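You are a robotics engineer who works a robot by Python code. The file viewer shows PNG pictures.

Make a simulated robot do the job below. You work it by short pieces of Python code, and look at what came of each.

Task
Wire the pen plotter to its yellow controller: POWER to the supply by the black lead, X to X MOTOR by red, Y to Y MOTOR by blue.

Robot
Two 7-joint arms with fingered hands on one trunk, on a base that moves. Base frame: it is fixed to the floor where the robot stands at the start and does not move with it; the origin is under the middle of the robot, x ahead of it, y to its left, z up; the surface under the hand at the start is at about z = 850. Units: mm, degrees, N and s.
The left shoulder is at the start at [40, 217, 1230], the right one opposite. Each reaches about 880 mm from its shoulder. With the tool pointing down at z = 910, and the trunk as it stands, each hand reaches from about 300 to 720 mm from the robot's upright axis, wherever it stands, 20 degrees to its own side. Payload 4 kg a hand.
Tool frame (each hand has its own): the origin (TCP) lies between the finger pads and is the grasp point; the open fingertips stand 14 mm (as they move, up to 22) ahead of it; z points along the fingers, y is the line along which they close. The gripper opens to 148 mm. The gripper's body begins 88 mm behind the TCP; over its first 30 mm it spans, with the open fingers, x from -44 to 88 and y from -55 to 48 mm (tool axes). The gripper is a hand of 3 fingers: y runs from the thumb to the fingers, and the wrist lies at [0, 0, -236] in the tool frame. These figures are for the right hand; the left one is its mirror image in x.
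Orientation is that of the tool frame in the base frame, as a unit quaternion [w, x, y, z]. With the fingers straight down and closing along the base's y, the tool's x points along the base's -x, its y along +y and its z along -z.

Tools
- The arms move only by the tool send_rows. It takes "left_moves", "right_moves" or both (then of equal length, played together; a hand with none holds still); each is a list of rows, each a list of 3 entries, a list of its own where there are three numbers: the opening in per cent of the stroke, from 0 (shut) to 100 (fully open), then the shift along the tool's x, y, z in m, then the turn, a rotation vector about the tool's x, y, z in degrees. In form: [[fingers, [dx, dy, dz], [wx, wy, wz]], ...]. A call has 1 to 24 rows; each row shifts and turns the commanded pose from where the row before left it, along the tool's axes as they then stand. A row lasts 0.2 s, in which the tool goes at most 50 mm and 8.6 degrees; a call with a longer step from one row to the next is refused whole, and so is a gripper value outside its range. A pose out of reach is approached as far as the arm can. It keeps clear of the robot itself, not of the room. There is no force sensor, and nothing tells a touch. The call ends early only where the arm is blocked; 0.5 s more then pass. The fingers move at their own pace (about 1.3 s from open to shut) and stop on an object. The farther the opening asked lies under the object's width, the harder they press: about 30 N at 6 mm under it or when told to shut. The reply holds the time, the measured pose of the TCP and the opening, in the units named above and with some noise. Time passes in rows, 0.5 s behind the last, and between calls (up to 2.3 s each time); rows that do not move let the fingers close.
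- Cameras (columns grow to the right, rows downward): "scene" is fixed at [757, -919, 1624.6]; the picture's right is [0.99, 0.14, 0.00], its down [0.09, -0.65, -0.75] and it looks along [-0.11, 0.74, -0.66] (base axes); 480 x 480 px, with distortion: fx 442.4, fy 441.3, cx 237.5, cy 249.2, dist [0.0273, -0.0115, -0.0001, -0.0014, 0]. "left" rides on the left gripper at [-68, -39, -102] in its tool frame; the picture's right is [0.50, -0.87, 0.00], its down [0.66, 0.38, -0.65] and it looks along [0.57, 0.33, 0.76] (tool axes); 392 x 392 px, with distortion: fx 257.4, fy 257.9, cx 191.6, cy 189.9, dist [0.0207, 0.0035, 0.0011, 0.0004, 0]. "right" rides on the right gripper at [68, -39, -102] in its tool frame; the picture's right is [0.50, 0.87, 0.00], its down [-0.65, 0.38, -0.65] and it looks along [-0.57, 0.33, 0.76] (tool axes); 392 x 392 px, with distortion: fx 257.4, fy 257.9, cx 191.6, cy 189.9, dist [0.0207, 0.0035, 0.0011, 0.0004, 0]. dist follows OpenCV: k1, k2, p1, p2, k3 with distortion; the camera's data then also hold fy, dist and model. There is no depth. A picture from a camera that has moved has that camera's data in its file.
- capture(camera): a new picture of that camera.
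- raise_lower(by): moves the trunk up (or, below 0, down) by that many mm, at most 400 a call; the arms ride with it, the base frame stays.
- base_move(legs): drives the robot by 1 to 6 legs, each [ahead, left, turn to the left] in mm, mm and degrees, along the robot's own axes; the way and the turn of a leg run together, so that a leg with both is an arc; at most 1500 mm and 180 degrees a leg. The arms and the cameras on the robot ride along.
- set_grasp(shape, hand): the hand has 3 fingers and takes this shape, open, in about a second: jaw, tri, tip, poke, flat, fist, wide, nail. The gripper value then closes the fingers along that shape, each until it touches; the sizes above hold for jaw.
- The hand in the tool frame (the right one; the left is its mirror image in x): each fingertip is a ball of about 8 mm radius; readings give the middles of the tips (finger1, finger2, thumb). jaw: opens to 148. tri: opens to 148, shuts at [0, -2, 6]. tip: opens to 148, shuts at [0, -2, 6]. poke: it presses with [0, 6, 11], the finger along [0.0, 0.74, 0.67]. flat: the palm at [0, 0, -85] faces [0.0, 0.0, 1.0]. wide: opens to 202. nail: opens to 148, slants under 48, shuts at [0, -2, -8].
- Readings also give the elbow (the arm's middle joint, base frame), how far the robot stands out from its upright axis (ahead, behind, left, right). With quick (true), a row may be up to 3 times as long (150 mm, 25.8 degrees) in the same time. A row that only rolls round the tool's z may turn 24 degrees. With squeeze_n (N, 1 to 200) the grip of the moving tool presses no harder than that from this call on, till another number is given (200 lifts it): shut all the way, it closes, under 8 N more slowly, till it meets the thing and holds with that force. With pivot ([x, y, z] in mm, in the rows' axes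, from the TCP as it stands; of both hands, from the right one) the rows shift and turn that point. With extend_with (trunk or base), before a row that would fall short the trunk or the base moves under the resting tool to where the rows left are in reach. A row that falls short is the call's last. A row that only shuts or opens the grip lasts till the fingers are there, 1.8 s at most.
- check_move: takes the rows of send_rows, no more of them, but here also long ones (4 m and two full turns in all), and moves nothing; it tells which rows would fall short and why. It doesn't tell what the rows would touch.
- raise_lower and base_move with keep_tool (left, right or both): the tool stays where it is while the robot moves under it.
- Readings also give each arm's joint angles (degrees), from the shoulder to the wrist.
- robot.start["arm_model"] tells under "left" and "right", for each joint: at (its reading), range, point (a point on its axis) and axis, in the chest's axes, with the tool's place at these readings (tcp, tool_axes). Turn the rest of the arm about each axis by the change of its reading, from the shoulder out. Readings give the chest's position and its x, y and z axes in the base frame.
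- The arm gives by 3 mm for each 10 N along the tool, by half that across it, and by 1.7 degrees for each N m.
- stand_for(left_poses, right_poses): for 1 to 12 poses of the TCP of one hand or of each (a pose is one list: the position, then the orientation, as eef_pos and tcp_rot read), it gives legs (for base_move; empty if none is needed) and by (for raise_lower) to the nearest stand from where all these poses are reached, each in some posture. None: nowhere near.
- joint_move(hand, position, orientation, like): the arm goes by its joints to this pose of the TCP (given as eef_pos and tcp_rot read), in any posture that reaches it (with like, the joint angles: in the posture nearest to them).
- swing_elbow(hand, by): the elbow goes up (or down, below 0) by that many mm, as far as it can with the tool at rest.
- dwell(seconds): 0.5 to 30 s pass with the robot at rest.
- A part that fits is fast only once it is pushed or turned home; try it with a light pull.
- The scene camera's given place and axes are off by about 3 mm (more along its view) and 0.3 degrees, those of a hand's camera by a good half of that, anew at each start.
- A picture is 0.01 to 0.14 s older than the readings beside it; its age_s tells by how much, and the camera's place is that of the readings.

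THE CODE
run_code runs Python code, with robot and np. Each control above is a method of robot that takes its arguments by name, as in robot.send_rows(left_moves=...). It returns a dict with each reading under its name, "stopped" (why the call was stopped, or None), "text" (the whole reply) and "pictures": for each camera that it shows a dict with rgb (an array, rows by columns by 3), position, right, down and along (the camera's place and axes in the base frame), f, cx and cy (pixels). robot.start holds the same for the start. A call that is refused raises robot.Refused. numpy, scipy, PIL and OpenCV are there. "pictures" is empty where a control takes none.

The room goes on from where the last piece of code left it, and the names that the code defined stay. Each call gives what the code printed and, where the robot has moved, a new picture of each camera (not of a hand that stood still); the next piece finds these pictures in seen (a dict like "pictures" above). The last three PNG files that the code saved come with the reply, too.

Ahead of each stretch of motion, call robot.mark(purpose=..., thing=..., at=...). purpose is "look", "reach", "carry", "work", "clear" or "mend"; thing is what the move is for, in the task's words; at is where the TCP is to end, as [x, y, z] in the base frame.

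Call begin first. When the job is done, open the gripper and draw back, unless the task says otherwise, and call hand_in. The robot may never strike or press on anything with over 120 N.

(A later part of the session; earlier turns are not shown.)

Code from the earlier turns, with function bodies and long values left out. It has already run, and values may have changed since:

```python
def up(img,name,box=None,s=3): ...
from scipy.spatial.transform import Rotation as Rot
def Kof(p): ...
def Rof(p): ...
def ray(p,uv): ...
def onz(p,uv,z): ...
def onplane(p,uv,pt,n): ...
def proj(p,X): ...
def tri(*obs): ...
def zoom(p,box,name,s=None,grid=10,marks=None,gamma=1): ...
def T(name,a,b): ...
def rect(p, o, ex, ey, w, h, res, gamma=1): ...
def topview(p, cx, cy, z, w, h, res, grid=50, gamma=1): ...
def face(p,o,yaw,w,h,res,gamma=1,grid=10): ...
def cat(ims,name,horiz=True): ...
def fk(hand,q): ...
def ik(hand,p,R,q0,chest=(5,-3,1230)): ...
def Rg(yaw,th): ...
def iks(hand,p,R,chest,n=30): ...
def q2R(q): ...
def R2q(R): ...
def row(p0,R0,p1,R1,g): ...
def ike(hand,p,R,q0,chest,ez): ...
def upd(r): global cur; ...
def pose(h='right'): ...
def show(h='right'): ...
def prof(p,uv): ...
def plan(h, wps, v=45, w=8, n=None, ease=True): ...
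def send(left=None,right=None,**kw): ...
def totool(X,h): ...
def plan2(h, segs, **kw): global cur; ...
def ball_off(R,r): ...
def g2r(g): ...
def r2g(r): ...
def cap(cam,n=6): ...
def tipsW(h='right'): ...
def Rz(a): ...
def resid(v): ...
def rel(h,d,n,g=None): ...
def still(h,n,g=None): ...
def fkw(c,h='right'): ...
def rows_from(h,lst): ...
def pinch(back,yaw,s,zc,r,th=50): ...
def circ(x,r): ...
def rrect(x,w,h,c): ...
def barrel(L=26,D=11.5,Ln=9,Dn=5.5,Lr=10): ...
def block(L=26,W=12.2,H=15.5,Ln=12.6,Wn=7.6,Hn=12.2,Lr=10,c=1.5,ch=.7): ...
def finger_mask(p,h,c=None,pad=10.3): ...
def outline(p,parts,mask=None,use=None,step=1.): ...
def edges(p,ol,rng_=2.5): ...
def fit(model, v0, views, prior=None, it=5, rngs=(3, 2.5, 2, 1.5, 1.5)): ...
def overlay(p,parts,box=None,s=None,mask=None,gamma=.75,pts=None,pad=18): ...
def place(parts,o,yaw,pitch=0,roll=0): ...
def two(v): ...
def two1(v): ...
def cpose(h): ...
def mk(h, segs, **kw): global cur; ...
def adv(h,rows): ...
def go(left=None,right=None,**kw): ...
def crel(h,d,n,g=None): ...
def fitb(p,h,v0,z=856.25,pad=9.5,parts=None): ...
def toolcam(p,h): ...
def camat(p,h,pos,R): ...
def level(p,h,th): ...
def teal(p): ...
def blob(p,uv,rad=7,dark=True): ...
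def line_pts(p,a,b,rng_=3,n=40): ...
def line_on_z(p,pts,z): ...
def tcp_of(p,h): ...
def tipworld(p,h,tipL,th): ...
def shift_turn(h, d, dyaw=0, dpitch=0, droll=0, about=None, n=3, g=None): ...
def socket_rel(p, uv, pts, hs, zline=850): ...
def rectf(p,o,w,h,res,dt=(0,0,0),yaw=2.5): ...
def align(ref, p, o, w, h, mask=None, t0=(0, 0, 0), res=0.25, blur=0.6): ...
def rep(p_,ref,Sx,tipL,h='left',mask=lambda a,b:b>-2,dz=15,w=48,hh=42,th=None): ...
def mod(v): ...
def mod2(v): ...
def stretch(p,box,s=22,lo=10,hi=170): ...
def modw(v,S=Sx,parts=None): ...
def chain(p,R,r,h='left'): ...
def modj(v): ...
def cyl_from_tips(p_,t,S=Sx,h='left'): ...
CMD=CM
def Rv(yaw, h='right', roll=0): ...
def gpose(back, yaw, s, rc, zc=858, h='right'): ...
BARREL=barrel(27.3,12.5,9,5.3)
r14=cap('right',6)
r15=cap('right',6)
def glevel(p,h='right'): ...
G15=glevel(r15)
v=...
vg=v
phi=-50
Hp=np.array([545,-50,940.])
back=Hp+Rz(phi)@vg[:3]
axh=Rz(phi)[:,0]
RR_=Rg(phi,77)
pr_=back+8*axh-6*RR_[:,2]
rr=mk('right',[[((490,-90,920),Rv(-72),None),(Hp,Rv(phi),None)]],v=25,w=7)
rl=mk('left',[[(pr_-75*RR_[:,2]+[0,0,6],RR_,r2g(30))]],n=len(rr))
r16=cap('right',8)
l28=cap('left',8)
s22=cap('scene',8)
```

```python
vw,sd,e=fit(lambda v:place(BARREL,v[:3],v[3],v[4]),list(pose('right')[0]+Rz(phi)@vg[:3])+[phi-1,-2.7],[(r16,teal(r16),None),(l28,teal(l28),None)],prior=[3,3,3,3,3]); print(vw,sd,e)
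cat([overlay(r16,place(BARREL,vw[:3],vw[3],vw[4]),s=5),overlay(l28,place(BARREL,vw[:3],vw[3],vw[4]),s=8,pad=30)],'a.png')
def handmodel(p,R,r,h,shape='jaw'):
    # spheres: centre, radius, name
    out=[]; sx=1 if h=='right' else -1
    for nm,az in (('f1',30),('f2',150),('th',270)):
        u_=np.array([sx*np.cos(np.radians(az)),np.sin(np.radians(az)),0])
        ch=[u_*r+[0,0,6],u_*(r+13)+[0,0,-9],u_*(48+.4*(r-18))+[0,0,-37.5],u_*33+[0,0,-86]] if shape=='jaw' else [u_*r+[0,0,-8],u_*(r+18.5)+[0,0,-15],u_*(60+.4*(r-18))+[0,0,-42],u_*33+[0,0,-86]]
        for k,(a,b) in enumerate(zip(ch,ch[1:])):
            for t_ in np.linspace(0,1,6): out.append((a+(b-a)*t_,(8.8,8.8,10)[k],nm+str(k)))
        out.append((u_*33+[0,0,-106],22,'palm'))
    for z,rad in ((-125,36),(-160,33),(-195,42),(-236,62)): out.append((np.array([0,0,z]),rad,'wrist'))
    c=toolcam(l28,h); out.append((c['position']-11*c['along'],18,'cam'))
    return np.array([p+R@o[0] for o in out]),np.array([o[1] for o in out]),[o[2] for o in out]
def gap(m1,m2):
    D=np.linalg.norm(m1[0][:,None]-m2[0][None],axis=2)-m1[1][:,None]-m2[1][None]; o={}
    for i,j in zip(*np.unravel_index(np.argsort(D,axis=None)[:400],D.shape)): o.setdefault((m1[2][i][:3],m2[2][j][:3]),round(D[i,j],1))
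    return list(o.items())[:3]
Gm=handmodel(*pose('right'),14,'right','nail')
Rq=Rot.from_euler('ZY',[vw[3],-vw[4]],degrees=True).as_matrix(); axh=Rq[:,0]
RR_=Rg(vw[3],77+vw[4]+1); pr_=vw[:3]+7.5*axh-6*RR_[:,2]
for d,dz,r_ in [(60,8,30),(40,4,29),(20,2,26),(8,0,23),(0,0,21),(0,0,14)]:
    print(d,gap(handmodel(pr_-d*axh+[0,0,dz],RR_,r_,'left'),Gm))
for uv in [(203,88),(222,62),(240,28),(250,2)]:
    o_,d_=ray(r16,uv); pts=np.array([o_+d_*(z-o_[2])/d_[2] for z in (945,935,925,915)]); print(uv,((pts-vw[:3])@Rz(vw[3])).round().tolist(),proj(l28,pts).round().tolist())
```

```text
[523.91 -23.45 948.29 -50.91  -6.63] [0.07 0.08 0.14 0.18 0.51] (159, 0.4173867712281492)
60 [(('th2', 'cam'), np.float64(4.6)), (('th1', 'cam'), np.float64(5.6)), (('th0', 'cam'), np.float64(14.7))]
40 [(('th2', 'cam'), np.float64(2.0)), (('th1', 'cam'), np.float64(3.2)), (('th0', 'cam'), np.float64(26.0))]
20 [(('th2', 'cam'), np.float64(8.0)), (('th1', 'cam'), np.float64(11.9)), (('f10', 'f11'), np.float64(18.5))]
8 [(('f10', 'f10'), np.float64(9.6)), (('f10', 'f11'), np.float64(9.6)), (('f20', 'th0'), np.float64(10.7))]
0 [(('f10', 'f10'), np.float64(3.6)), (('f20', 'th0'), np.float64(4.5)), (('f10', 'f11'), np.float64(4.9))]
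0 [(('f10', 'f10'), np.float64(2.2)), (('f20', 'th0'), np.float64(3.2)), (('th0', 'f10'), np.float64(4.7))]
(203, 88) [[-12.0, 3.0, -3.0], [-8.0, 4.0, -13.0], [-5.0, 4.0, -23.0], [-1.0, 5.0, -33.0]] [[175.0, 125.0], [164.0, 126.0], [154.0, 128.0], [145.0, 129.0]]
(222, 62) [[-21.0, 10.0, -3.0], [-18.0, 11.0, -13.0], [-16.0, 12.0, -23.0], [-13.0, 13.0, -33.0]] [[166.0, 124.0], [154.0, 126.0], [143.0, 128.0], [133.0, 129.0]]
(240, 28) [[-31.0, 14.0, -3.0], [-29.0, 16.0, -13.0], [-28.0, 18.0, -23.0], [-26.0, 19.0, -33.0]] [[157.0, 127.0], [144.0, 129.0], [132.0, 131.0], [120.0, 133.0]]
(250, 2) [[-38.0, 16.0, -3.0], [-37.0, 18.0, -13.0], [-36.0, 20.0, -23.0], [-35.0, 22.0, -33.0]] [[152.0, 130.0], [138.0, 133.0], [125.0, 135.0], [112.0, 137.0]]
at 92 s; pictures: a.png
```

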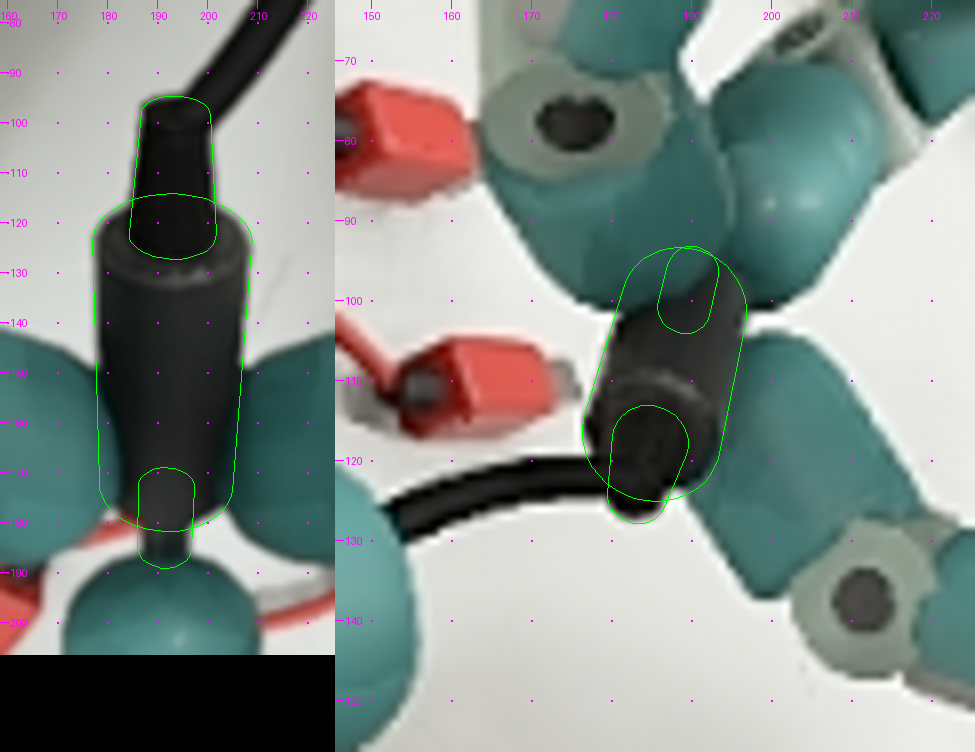

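```python
RR_=Rg(vw[3],71.5); pr_=vw[:3]+7*axh-6*RR_[:,2]; hz=Rz(vw[3])[:,0]
way=[(pr_-55*hz+[0,0,6],RR_,r2g(29)),(pr_-38*hz+[0,0,-2],RR_,r2g(28)),(pr_-18*hz+[0,0,-1],RR_,r2g(25)),(pr_-4*hz,RR_,r2g(22))]
for p_,R_,g_ in way: print(gap(handmodel(p_,R_,g2r(g_),'left'),Gm))
tl,_=tcp_of(l28,'left'); bias=(tl+pose('left')[0])/2-CMD['left'][0]; print(bias)
robot.mark(purpose='reach',thing='second plug of the black lead, from the right hand',at=pr_.tolist())
r=go(left=mk('left',[[(p_-bias,R_,g_) for p_,R_,g_ in way]],v=15)+still('left',1,g=r2g(22)))
r17=cap('right',8); l29=cap('left',8)
vw2,sd,e=fit(lambda v:place(BARREL,v[:3],v[3],v[4]),vw,[(r17,teal(r17),None),(l29,teal(l29),None)],prior=[3,3,3,3,3]); print(vw2,sd,e)
Rq=Rot.from_euler('ZY',[vw2[3],-vw2[4]],degrees=True).as_matrix()
tl,Rl=tcp_of(l29,'left'); print([(Rq.T@(x-vw2[:3])).round(1) for x in chain(tl,Rl,14.25)[:,0]])
cat([overlay(r17,place(BARREL,vw2[:3],vw2[3],vw2[4]),box=(110,40,280,240),s=4),overlay(l29,place(BARREL,vw2[:3],vw2[3],vw2[4]),box=(110,60,280,260),s=4)],'a.png')
```

```text
[(('th2', 'cam'), np.float64(9.7)), (('th1', 'cam'), np.float64(10.9)), (('th0', 'cam'), np.float64(24.7))]
[(('th2', 'cam'), np.float64(12.8)), (('th1', 'cam'), np.float64(14.0)), (('th0', 'f11'), np.float64(31.6))]
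[(('th2', 'cam'), np.float64(13.6)), (('th1', 'cam'), np.float64(17.6)), (('th0', 'f10'), np.float64(18.7))]
[(('f10', 'f10'), np.float64(7.2)), (('f10', 'f11'), np.float64(7.6)), (('f20', 'th0'), np.float64(8.3))]
[ 0.95  0.71 -0.75]
left meas [521.7 -22.6 951.8] -cmd [ 0.46 -0.56  1.66] rot [-0.01 -0.04 -0.32] w 26.8 tips [[-19.7, 11.5, 6.6], [16.8, 9.9, 6.4], [-0.5, -21.9, 6.0]] q [  58.   38.  -89.  116.    5.  -35. -102.] t 94.0
[525.1  -32.6  944.64 -30.55  -8.98] [0.32 0.31 0.25 1.   0.93] (67, 0.8883575777515252)
[array([-7.1, -4.4, -5.2]), array([ 1.5, 18.8, -3.8]), array([ 0.2,  4.8, 16.5])]
at 95 s; pictures: scene, left, a.png
```

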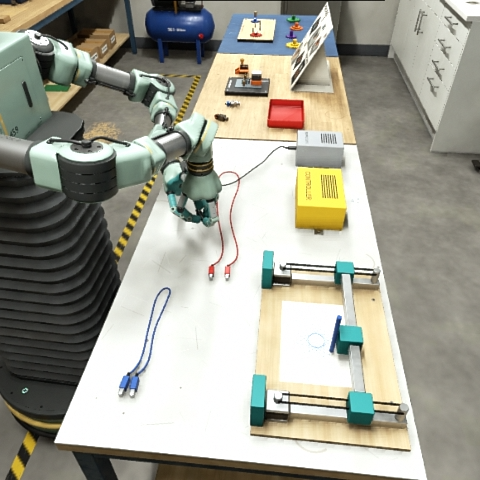

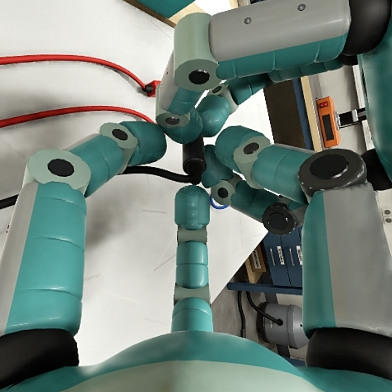

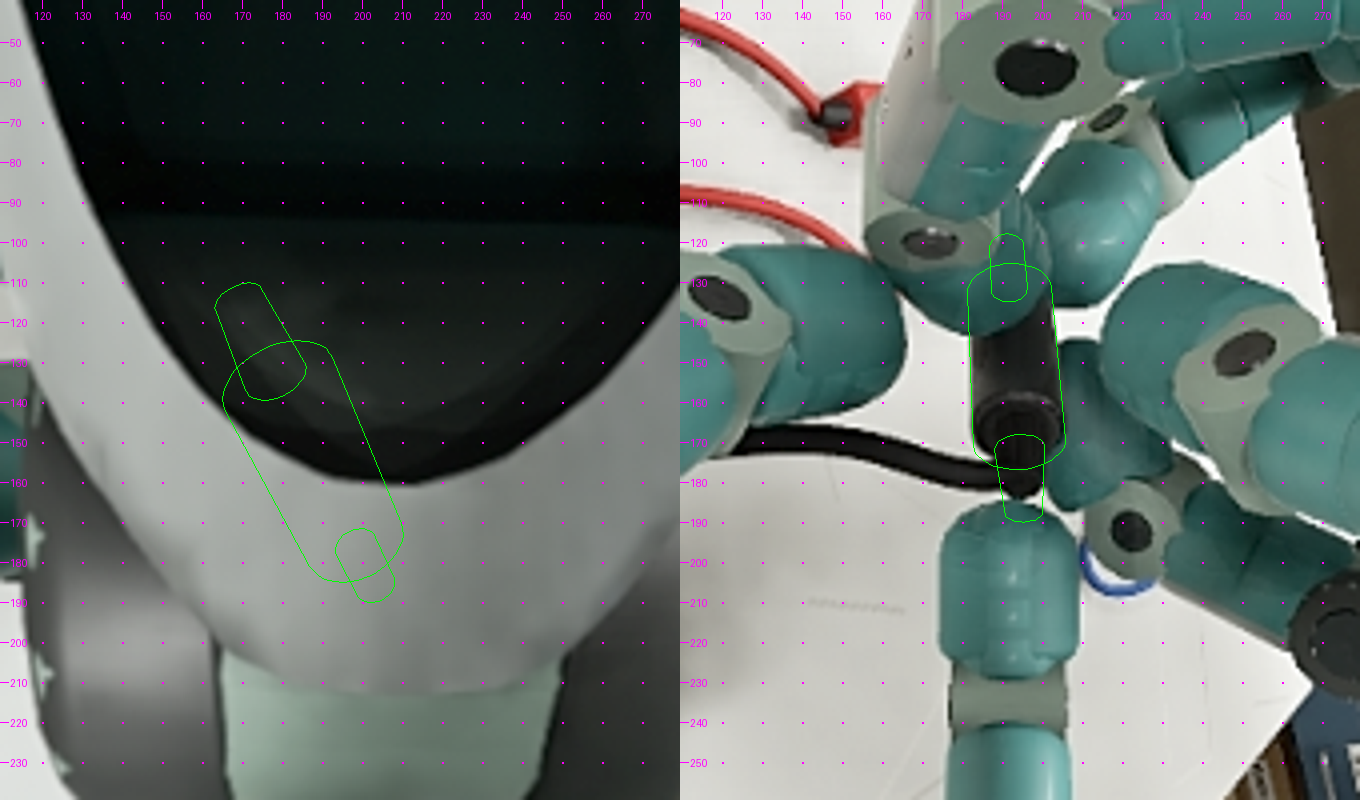

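```python
import inspect
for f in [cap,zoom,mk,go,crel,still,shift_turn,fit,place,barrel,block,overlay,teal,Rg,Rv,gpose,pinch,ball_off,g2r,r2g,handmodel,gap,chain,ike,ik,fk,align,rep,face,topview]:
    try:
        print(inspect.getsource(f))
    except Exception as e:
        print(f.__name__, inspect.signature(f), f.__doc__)
l30=cap('left','l30'); r30=cap('right','r30'); s30=cap('scene','s30')
```

```text
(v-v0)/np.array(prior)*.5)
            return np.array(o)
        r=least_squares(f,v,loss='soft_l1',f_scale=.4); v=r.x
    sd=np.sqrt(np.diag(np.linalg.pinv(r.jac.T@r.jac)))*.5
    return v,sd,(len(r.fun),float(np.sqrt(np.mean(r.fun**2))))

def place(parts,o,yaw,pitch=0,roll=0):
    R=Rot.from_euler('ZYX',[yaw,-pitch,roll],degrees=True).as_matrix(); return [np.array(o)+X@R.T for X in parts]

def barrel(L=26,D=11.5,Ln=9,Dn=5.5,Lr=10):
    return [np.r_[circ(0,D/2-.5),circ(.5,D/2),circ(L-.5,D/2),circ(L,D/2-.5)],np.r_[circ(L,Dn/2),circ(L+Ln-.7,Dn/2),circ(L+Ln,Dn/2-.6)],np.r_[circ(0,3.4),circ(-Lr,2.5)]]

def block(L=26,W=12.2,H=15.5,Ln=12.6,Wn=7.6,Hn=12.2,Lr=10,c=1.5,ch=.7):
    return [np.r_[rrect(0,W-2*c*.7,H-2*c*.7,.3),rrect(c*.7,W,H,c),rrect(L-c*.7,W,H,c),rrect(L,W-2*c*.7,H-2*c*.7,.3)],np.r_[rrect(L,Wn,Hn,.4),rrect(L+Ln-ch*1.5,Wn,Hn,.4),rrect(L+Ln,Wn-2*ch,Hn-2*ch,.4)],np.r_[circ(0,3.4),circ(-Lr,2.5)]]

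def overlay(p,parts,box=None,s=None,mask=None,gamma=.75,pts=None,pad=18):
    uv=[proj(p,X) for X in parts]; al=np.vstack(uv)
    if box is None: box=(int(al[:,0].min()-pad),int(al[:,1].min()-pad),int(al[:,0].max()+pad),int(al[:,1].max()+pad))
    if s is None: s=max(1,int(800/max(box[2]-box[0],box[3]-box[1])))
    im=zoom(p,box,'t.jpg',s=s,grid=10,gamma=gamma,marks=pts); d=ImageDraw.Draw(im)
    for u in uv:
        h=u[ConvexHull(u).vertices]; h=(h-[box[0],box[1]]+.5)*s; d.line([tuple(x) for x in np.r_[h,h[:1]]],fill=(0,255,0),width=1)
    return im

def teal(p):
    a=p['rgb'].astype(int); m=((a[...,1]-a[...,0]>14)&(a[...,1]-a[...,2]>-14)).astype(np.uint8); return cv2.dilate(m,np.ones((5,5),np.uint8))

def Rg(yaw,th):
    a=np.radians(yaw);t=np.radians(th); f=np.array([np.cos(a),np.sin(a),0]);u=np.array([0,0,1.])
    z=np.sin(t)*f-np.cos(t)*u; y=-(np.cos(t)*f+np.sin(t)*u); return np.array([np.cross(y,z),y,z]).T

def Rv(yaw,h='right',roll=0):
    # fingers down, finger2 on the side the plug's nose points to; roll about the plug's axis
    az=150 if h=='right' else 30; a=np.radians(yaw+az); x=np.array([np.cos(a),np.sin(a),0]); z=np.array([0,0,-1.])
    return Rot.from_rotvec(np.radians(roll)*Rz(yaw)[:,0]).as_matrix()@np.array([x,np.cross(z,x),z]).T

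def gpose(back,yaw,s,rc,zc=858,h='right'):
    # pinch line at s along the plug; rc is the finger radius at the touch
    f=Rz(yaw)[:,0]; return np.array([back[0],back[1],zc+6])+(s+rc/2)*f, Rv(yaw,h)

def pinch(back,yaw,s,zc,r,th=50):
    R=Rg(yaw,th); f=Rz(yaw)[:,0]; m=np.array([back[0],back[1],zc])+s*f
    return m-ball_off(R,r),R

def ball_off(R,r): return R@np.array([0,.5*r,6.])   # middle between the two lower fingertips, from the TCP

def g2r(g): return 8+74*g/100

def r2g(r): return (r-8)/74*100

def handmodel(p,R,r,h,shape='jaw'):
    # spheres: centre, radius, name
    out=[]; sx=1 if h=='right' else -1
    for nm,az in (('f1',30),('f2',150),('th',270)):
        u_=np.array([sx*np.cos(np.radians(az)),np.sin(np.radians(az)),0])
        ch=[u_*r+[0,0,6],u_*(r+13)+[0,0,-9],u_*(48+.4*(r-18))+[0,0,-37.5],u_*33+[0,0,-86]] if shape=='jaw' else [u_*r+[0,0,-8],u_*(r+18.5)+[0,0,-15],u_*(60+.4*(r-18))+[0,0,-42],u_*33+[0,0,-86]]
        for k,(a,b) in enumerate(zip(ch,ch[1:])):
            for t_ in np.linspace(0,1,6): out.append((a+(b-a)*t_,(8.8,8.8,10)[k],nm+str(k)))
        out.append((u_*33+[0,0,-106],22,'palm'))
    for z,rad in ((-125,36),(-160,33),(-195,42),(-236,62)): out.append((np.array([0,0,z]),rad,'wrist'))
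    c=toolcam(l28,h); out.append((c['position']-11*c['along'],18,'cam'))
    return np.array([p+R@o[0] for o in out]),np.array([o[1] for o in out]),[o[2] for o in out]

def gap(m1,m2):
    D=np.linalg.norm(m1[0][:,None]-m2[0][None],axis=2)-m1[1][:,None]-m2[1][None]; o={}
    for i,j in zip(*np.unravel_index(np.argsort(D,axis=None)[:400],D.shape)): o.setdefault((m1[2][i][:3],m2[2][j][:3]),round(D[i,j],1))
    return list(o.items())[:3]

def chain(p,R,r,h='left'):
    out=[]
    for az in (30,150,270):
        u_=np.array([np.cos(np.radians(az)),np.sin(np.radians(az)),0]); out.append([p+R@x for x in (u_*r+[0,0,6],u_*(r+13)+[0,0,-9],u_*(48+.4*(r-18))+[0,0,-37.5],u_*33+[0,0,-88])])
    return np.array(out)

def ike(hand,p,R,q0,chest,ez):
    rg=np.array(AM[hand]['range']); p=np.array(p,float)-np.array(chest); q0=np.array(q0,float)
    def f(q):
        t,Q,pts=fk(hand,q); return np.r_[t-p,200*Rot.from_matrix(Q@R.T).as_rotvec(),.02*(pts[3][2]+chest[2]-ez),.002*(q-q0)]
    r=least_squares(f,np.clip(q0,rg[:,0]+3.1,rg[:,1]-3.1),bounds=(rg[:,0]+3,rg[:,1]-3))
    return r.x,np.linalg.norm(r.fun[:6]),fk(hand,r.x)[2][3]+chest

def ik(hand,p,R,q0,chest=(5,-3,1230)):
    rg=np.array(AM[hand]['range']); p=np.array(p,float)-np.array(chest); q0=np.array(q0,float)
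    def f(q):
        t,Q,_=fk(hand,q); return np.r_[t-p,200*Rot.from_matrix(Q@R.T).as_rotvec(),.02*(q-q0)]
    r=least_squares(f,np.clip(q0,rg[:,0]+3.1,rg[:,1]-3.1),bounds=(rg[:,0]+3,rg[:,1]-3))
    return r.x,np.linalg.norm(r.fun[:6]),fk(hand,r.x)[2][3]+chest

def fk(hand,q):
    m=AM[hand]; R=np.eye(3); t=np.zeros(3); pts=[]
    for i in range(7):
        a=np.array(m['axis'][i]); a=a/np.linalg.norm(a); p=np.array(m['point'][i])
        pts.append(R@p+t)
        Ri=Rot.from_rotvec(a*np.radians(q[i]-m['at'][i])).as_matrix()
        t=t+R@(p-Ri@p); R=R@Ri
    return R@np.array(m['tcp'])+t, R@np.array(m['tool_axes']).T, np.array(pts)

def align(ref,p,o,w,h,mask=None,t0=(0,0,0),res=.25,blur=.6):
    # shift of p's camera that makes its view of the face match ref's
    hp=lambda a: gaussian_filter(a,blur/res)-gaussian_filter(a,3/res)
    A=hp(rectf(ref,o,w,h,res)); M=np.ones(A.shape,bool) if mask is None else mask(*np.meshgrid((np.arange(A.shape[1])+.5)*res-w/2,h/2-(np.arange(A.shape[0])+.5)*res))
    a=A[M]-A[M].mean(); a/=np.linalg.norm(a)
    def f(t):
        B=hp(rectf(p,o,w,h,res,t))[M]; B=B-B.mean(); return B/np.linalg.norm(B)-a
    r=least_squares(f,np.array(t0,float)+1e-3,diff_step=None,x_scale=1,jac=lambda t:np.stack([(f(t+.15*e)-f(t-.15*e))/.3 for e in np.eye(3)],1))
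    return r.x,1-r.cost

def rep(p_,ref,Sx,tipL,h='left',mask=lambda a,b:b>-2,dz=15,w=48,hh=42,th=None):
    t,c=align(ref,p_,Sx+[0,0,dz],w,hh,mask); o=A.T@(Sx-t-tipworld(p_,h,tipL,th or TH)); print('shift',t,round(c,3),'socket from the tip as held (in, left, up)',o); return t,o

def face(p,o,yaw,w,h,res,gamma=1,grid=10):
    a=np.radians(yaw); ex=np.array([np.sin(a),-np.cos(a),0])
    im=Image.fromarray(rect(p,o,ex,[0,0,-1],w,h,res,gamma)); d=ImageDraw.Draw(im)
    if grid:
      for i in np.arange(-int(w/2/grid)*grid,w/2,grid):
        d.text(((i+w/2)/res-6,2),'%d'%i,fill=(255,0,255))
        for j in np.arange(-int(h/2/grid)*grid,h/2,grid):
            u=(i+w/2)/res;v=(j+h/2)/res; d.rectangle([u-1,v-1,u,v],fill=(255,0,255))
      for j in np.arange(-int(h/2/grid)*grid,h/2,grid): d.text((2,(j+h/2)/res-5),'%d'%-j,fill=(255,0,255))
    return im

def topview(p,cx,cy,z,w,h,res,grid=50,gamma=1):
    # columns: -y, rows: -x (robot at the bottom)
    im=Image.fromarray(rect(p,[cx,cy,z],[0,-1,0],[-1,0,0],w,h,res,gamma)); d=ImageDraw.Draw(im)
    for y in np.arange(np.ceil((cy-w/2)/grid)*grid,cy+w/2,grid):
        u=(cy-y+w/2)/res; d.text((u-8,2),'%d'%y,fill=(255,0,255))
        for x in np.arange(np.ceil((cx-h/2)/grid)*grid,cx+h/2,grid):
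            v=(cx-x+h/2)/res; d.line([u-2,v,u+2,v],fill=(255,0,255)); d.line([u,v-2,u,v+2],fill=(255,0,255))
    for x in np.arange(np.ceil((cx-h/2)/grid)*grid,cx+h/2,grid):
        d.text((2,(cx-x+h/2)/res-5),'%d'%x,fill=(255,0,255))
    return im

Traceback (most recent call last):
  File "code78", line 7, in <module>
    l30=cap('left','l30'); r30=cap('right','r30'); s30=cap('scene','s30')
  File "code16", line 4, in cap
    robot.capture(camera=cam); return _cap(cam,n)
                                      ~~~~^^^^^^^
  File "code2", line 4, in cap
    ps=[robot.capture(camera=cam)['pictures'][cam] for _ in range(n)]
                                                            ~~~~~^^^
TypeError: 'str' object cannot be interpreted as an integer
at 95 s; pictures: none, as the robot has not moved
```

```python
l30=cap('left'); r30=cap('right'); s30=cap('scene')
show('left');show('right')
P=place(BARREL,vw[:3],vw[3],vw[4])
a=overlay(l30,P,box=(90,130,290,330),s=4)
b=zoom(r30,(90,130,290,330),'t.jpg',s=4,gamma=.75,grid=20)
cat([a,b],'a.png')
zoom(s30,(0,0,480,480),'b.png',s=2,grid=0)
```

```text
left [521.7 -22.6 951.8] q [58.2, 37.8, -89.2, 115.9, 5.2, -35.3, -102.1] w 26.8 tips [[-19.7, 11.5, 6.6], [16.8, 9.9, 6.4], [-0.5, -21.9, 6.0]] elbow [300.1, 418.1, 1069.0] base [0.8, -0.5, 0.1] t 94.0
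right [544.4 -49.  938.9] q [88.1, 15.9, -97.1, 81.8, 119.1, -98.8, 86.2] w 11.8 tips [[12.1, 7.5, -7.8], [-8.8, 4.8, -10.2], [0.8, -14.5, -7.6]] elbow [397.7, -290.4, 1215.3] base [0.8, -0.5, 0.1] t 94.0
at 95 s; pictures: a.png, b.png
```

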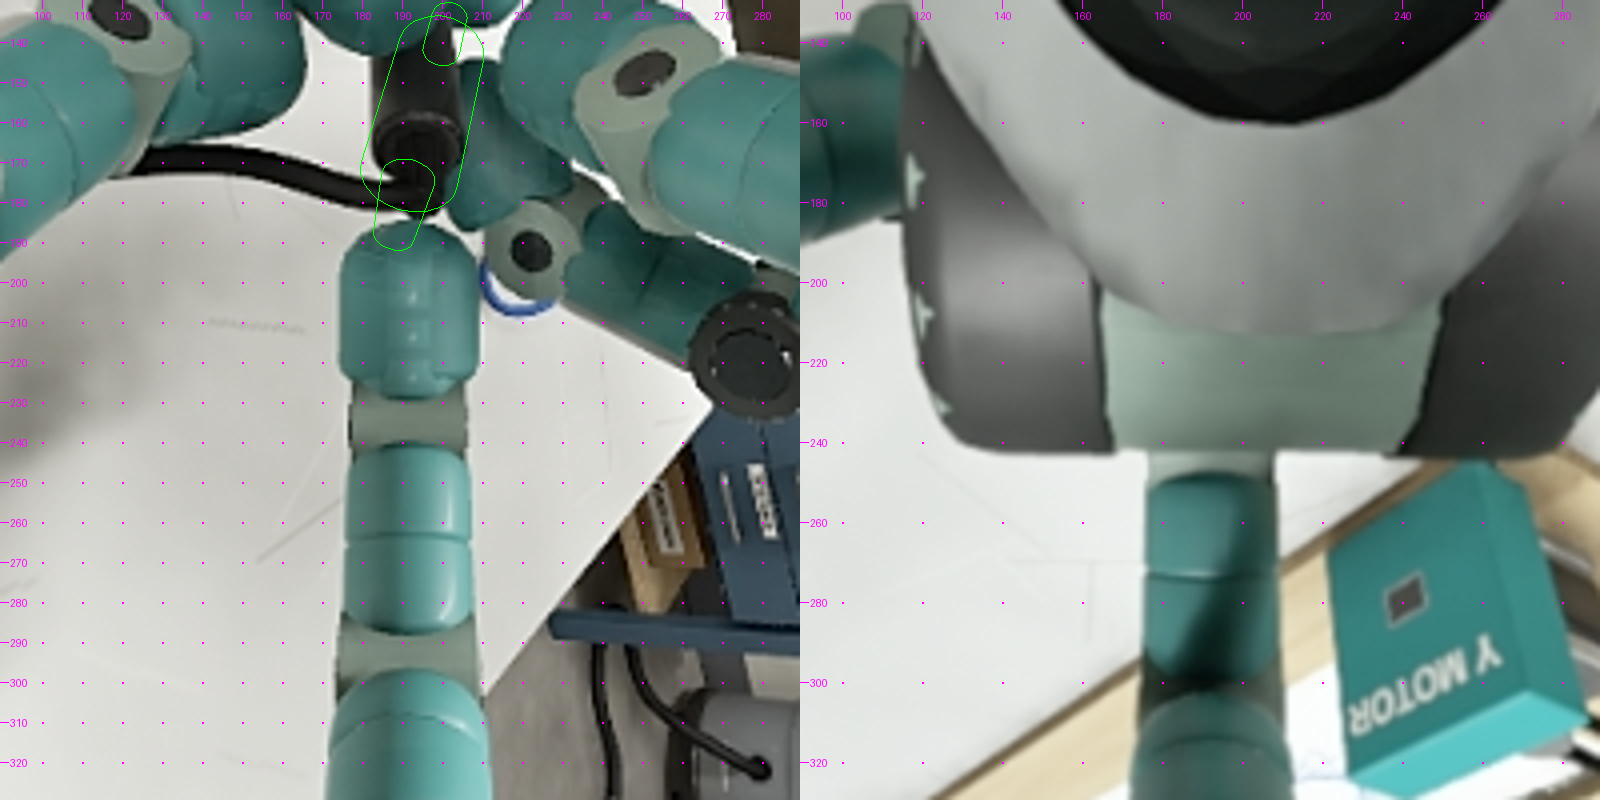

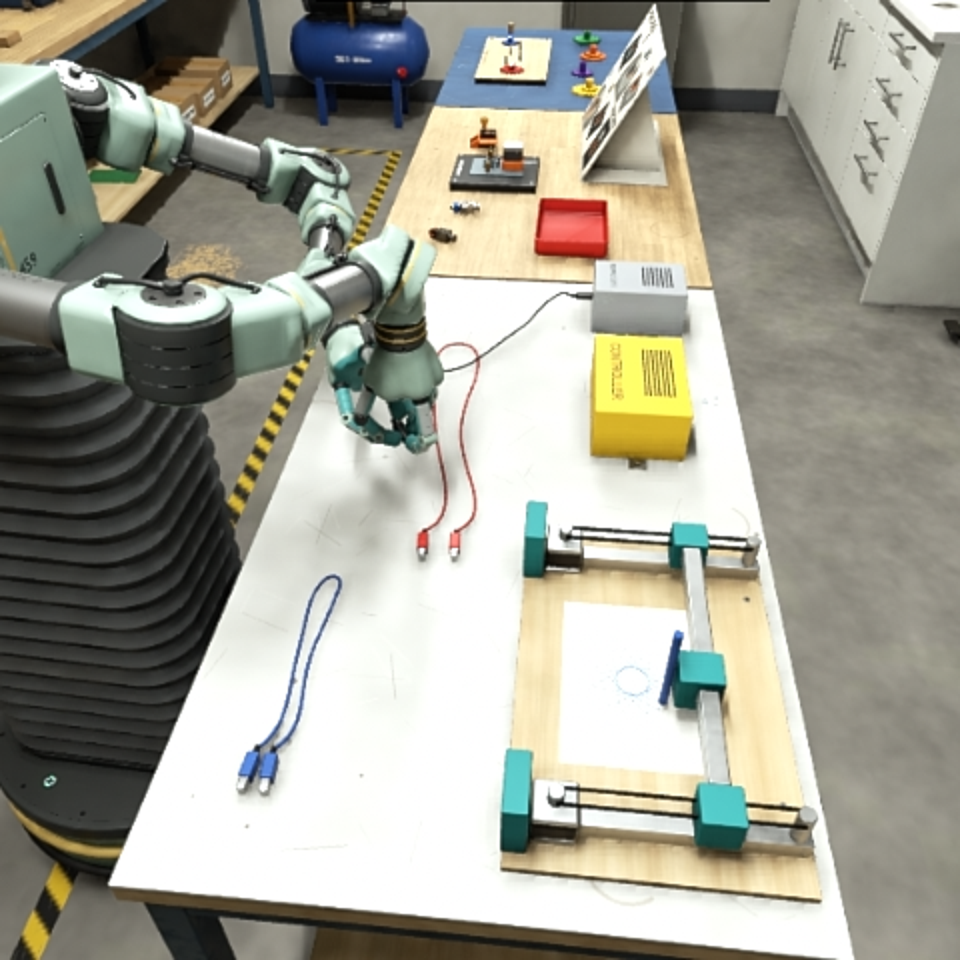

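```python
W=tipsW('right'); print(W, tipsW('left'))
a=zoom(l30,(150,105,250,205),'t.jpg',s=9,gamma=.55,grid=10,marks=proj(l30,W))
mid=(W[0]+W[2])/2; print('mid',mid, 'old s of mid',(mid-vw[:3])@axh, mid-vw[:3]-((mid-vw[:3])@axh)*axh)
pin=vw[:3]+((mid-vw[:3])@axh)*axh
def mod(v):
    R=Rot.from_euler('ZYX',[v[3],-v[4],0],degrees=True).as_matrix()
    return place(BARREL,np.array(v[:3])-24*R[:,0],v[3],v[4])
for st in ([*pin,-50.9,-6.6],[*pin,-45,-15],[*pin,-47,-18]):
    v,sd,e=fit(mod,st,[(l30,teal(l30),[0,1])],prior=[1.5,1.5,1.5,15,15]); print(v,sd,e)
b=overlay(l30,mod(v),box=(150,105,250,205),s=9,gamma=.55)
cat([a,b],'a.png')
```

```text
[[549.63 -35.73 946.65]
 [550.64 -56.76 949.16]
 [529.96 -50.72 946.46]] [[538.7  -12.3  938.81]
 [510.44 -35.4  940.38]
 [529.99 -32.14 970.67]]
mid [539.79 -43.23 946.55] old s of mid 25.394632797277282 [-0.02 -0.19  1.19]
[540.29 -42.62 941.39 -54.43 -22.19] [0.67 1.37 0.81 2.14 0.98] (43, 0.2622057467774025)
[540.31 -42.51 941.3  -32.54 -10.  ] [0.53 1.31 0.77 3.34 2.2 ] (48, 0.5243024428045688)
[540.5  -42.91 941.23 -54.35 -22.13] [0.61 1.32 0.79 1.98 0.91] (43, 0.282023739360938)
at 95 s; pictures: a.png
```

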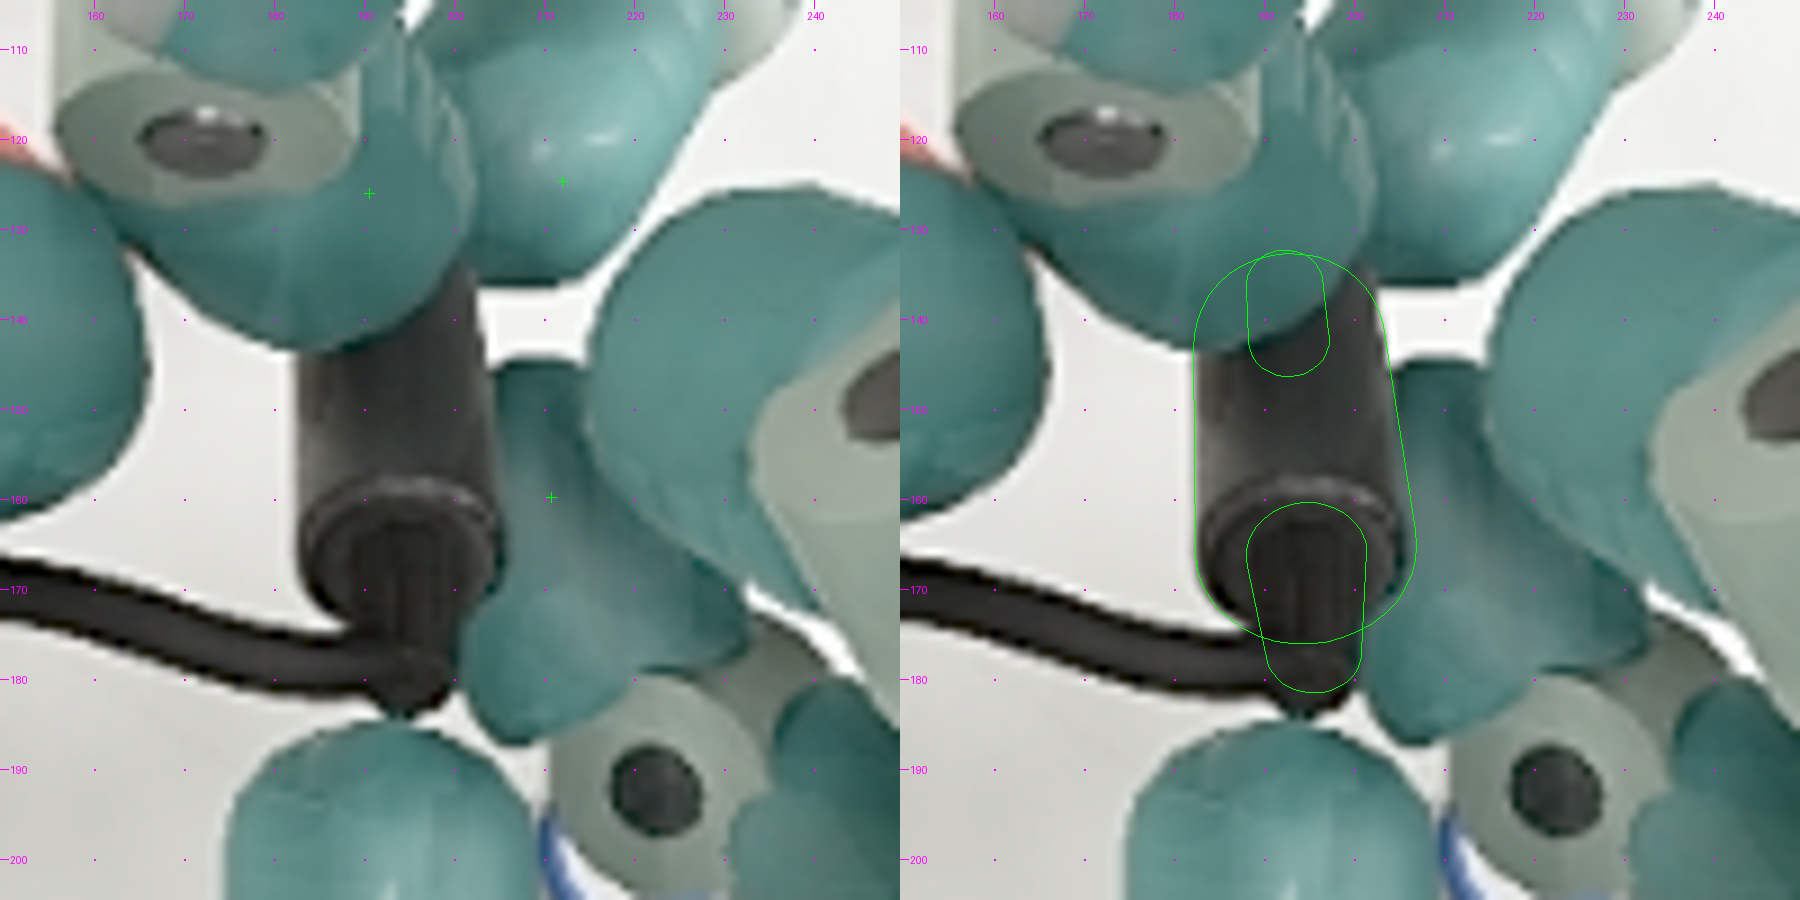

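```python
ims=[]
for p in (l28,l29,l30):
    c=proj(p,[pin])[0].round().astype(int); bx=(c[0]-40,c[1]-30,c[0]+40,c[1]+50)
    ims.append(overlay(p,place(BARREL,vw[:3],vw[3],vw[4]),box=bx,s=7,gamma=.55)); print(tcp_of(p,'left')[0])
cat(ims,'a.png')
print([ (np.ptp(X,axis=0)) for X in BARREL])
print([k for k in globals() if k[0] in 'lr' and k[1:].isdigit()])
```

```text
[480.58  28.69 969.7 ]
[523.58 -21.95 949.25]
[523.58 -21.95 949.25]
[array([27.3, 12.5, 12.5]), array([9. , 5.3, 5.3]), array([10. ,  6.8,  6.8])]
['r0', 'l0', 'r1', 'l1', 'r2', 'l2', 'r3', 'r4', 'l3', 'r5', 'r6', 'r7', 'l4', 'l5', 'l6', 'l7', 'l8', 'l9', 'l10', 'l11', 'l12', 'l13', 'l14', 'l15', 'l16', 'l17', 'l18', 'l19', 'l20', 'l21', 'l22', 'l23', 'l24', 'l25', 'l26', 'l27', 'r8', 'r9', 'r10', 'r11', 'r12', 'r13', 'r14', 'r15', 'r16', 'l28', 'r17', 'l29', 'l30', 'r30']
at 95 s; pictures: a.png
```

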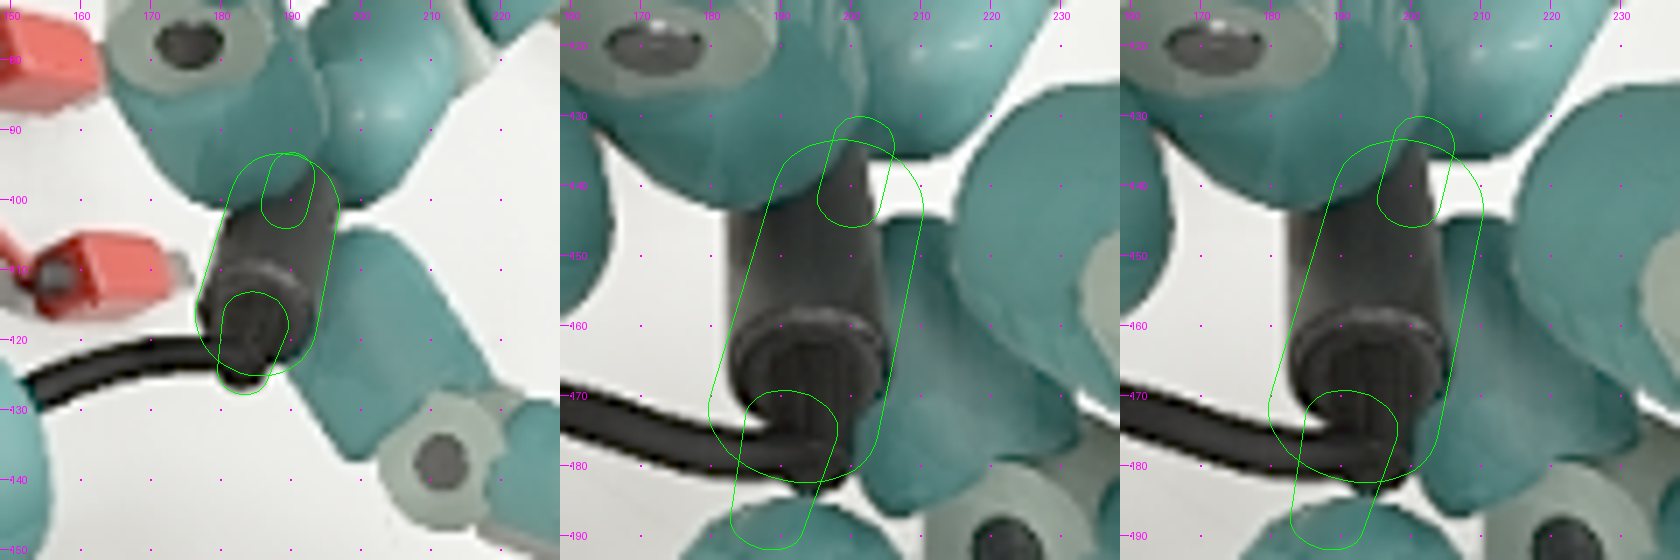

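```python
lf=np.array([-hz[1],hz[0],0]); d=5.0*hz+0.8*lf+np.array([0,0,-1.2])
robot.mark(purpose='reach',thing='black lead, second plug',at=[float(x) for x in CMD['left'][0]+d])
rows=crel('left',d,1)+still('left',1)+still('left',3,r2g(10))
go(left=rows,squeeze_n=6)
l31=cap('left')
a=zoom(l31,(140,105,250,215),'t.jpg',s=8,gamma=.55,grid=10); cat([a,zoom(l31,(0,0,392,392),'t.jpg',s=2,grid=0)],'a.png')
```

```text
left meas [525.3 -26.1 950.1] -cmd [ 0.29 -0.69  1.16] rot [-0.01 -0.04 -0.32] w 6.1 tips [[-10.0, 6.1, 5.6], [11.6, 7.0, 5.7], [-0.5, -11.4, 6.3]] q [  58.   37.  -89.  115.    5.  -35. -102.] t 96.8
at 97 s; pictures: scene, left, a.png
```

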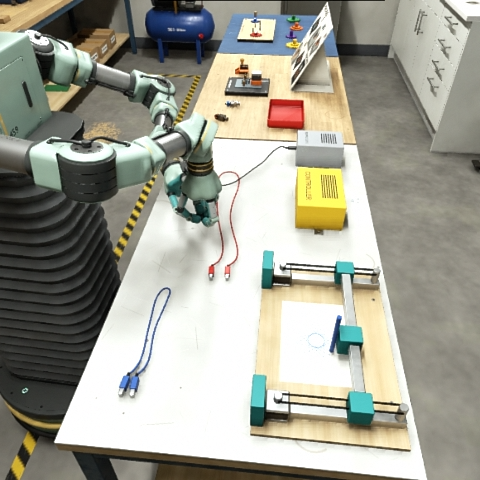

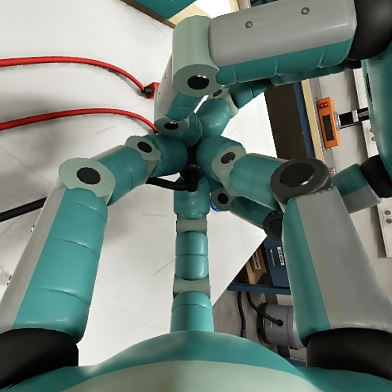

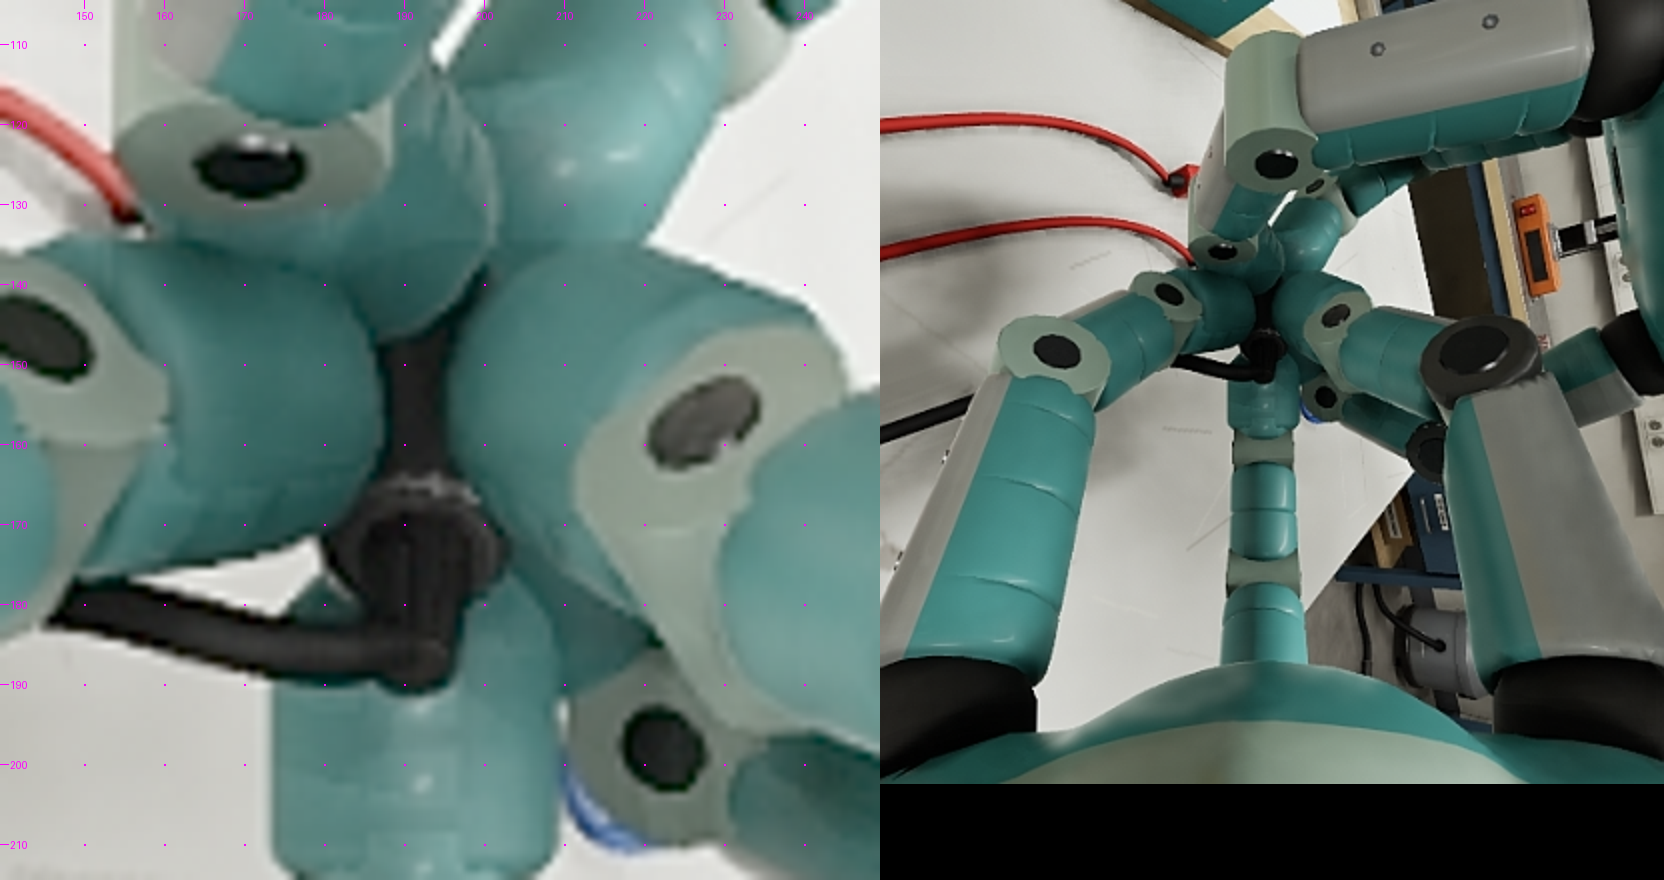

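```python
robot.mark(purpose='carry',thing='black lead, second plug',at=[float(x) for x in CMD['right'][0]+[0,0,6]])
go(right=crel('right',[0,0,6],2),squeeze_n=5)
l32=cap('left')
a=zoom(l32,(140,105,250,215),'t.jpg',s=8,gamma=.55,grid=10); cat([zoom(l31,(140,105,250,215),'t.jpg',s=8,gamma=.55,grid=10),a],'a.png')
show('left')
```

```text
right meas [543.5 -49.7 945.5] -cmd [-1.5  0.3 -0.5] rot [-0.31 -0.19  0.14] w 11.4 tips [[12.9, 7.9, -7.2], [-9.9, 4.4, -10.6], [0.4, -15.5, -8.2]] q [ 89.  16. -97.  82. 120. -99.  87.] t 97.8
left [525.2 -26.  950.6] q [58.2, 37.2, -89.1, 115.0, 5.0, -35.0, -102.1] w 6.0 tips [[-10.0, 6.1, 5.6], [10.9, 6.6, 6.5], [-0.6, -10.7, 6.1]] elbow [300.6, 413.4, 1068.8] base [0.8, -0.5, 0.1] t 97.8
at 98 s; pictures: scene, right, a.png
```

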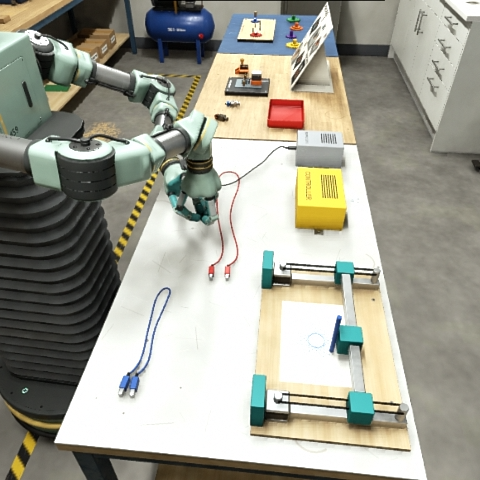

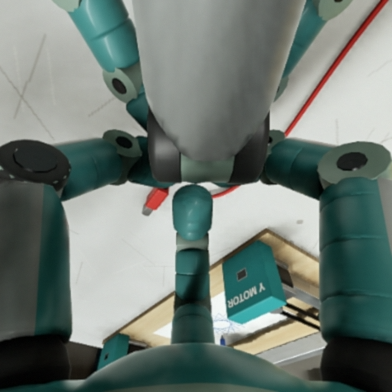

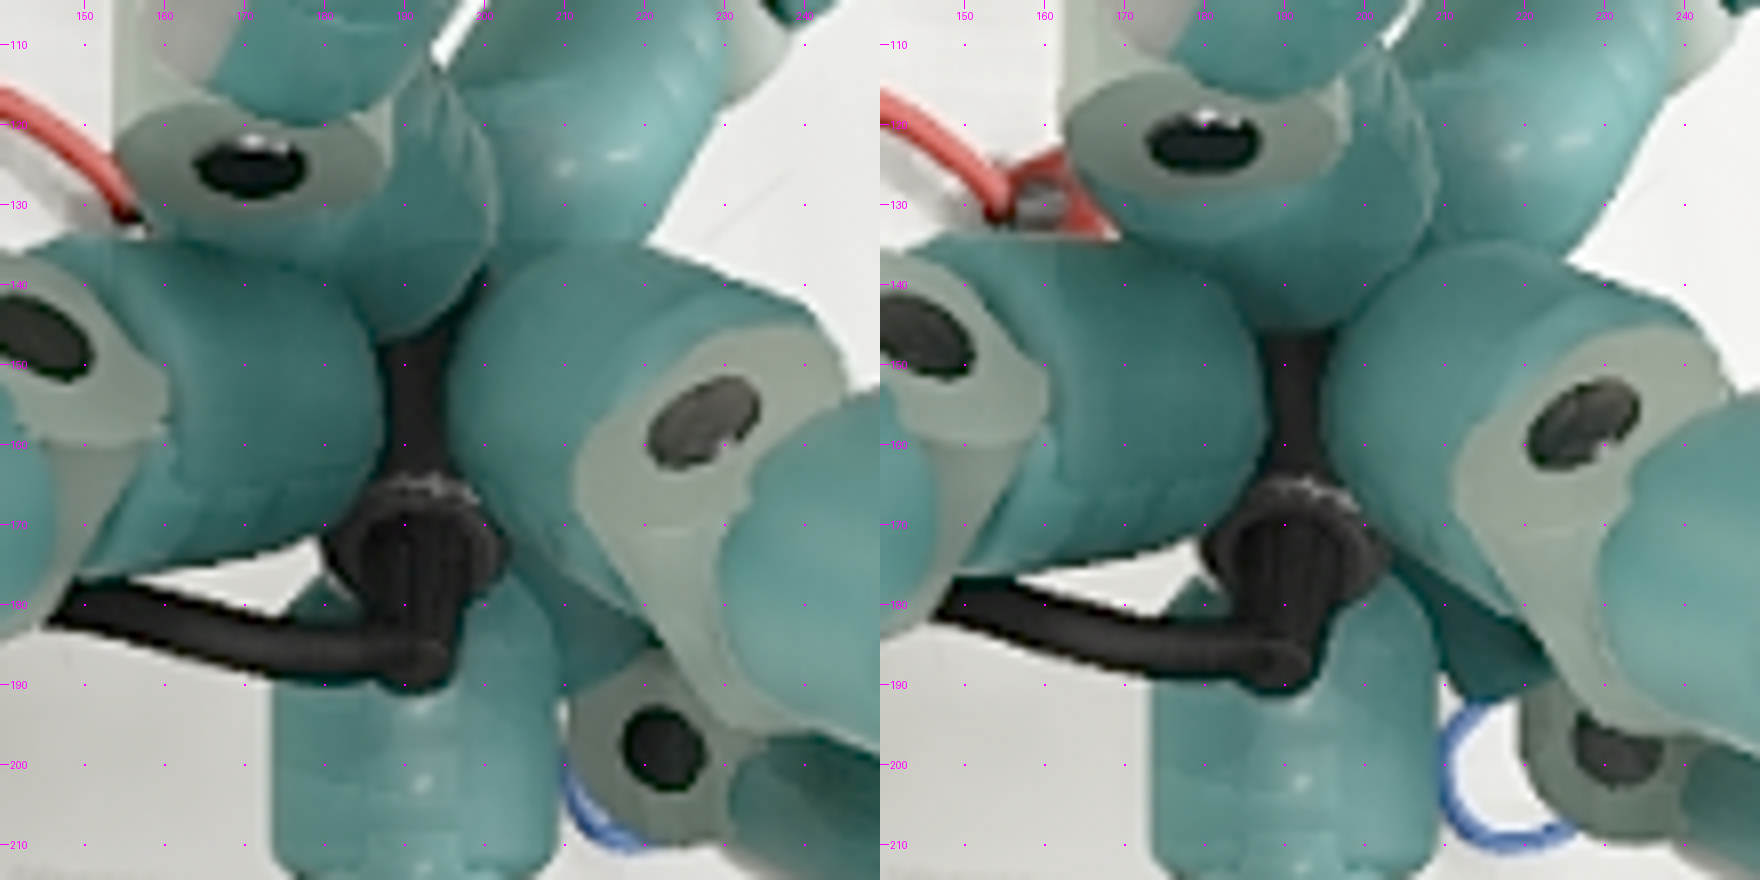

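```python
p,R=cpose('right')
tgt=p+38*hz+[0,0,26]
robot.mark(purpose='clear',thing='black lead, second plug',at=[float(x) for x in tgt])
g=r2g(22)
rr=still('right',2,g)+mk('right',[[(p+[0,0,14]+6*hz,R,g),(tgt,R,g)]],n=4)
go(left=still('left',len(rr)),right=rr,squeeze_n=18)
l33=cap('left'); r33=cap('right')
cat([zoom(l33,(140,85,250,195),'t.jpg',s=8,gamma=.55,grid=10),zoom(r33,(0,0,392,392),'t.jpg',s=2,gamma=.7,grid=0)],'a.png')
```

```text
left meas [525.6 -25.  950.1] -cmd [0.59 0.41 1.16] rot [ 0.03 -0.15 -0.11] w 4.9 tips [[-10.0, 6.1, 5.6], [10.9, 7.8, 5.8], [-0.7, -11.2, 6.9]] q [  59.   37.  -89.  115.    6.  -35. -102.] t 101.0
right meas [567.4 -77.1 970.5] -cmd [-1.56  2.4  -1.5 ] rot [-0.31 -0.19  0.14] w 26.3 tips [[18.7, 11.0, -8.0], [-19.1, 10.5, -7.9], [0.2, -22.5, -7.9]] q [  91.   18.  -95.   78.  124. -103.   82.] t 101.0
at 101 s; pictures: scene, right, a.png
```

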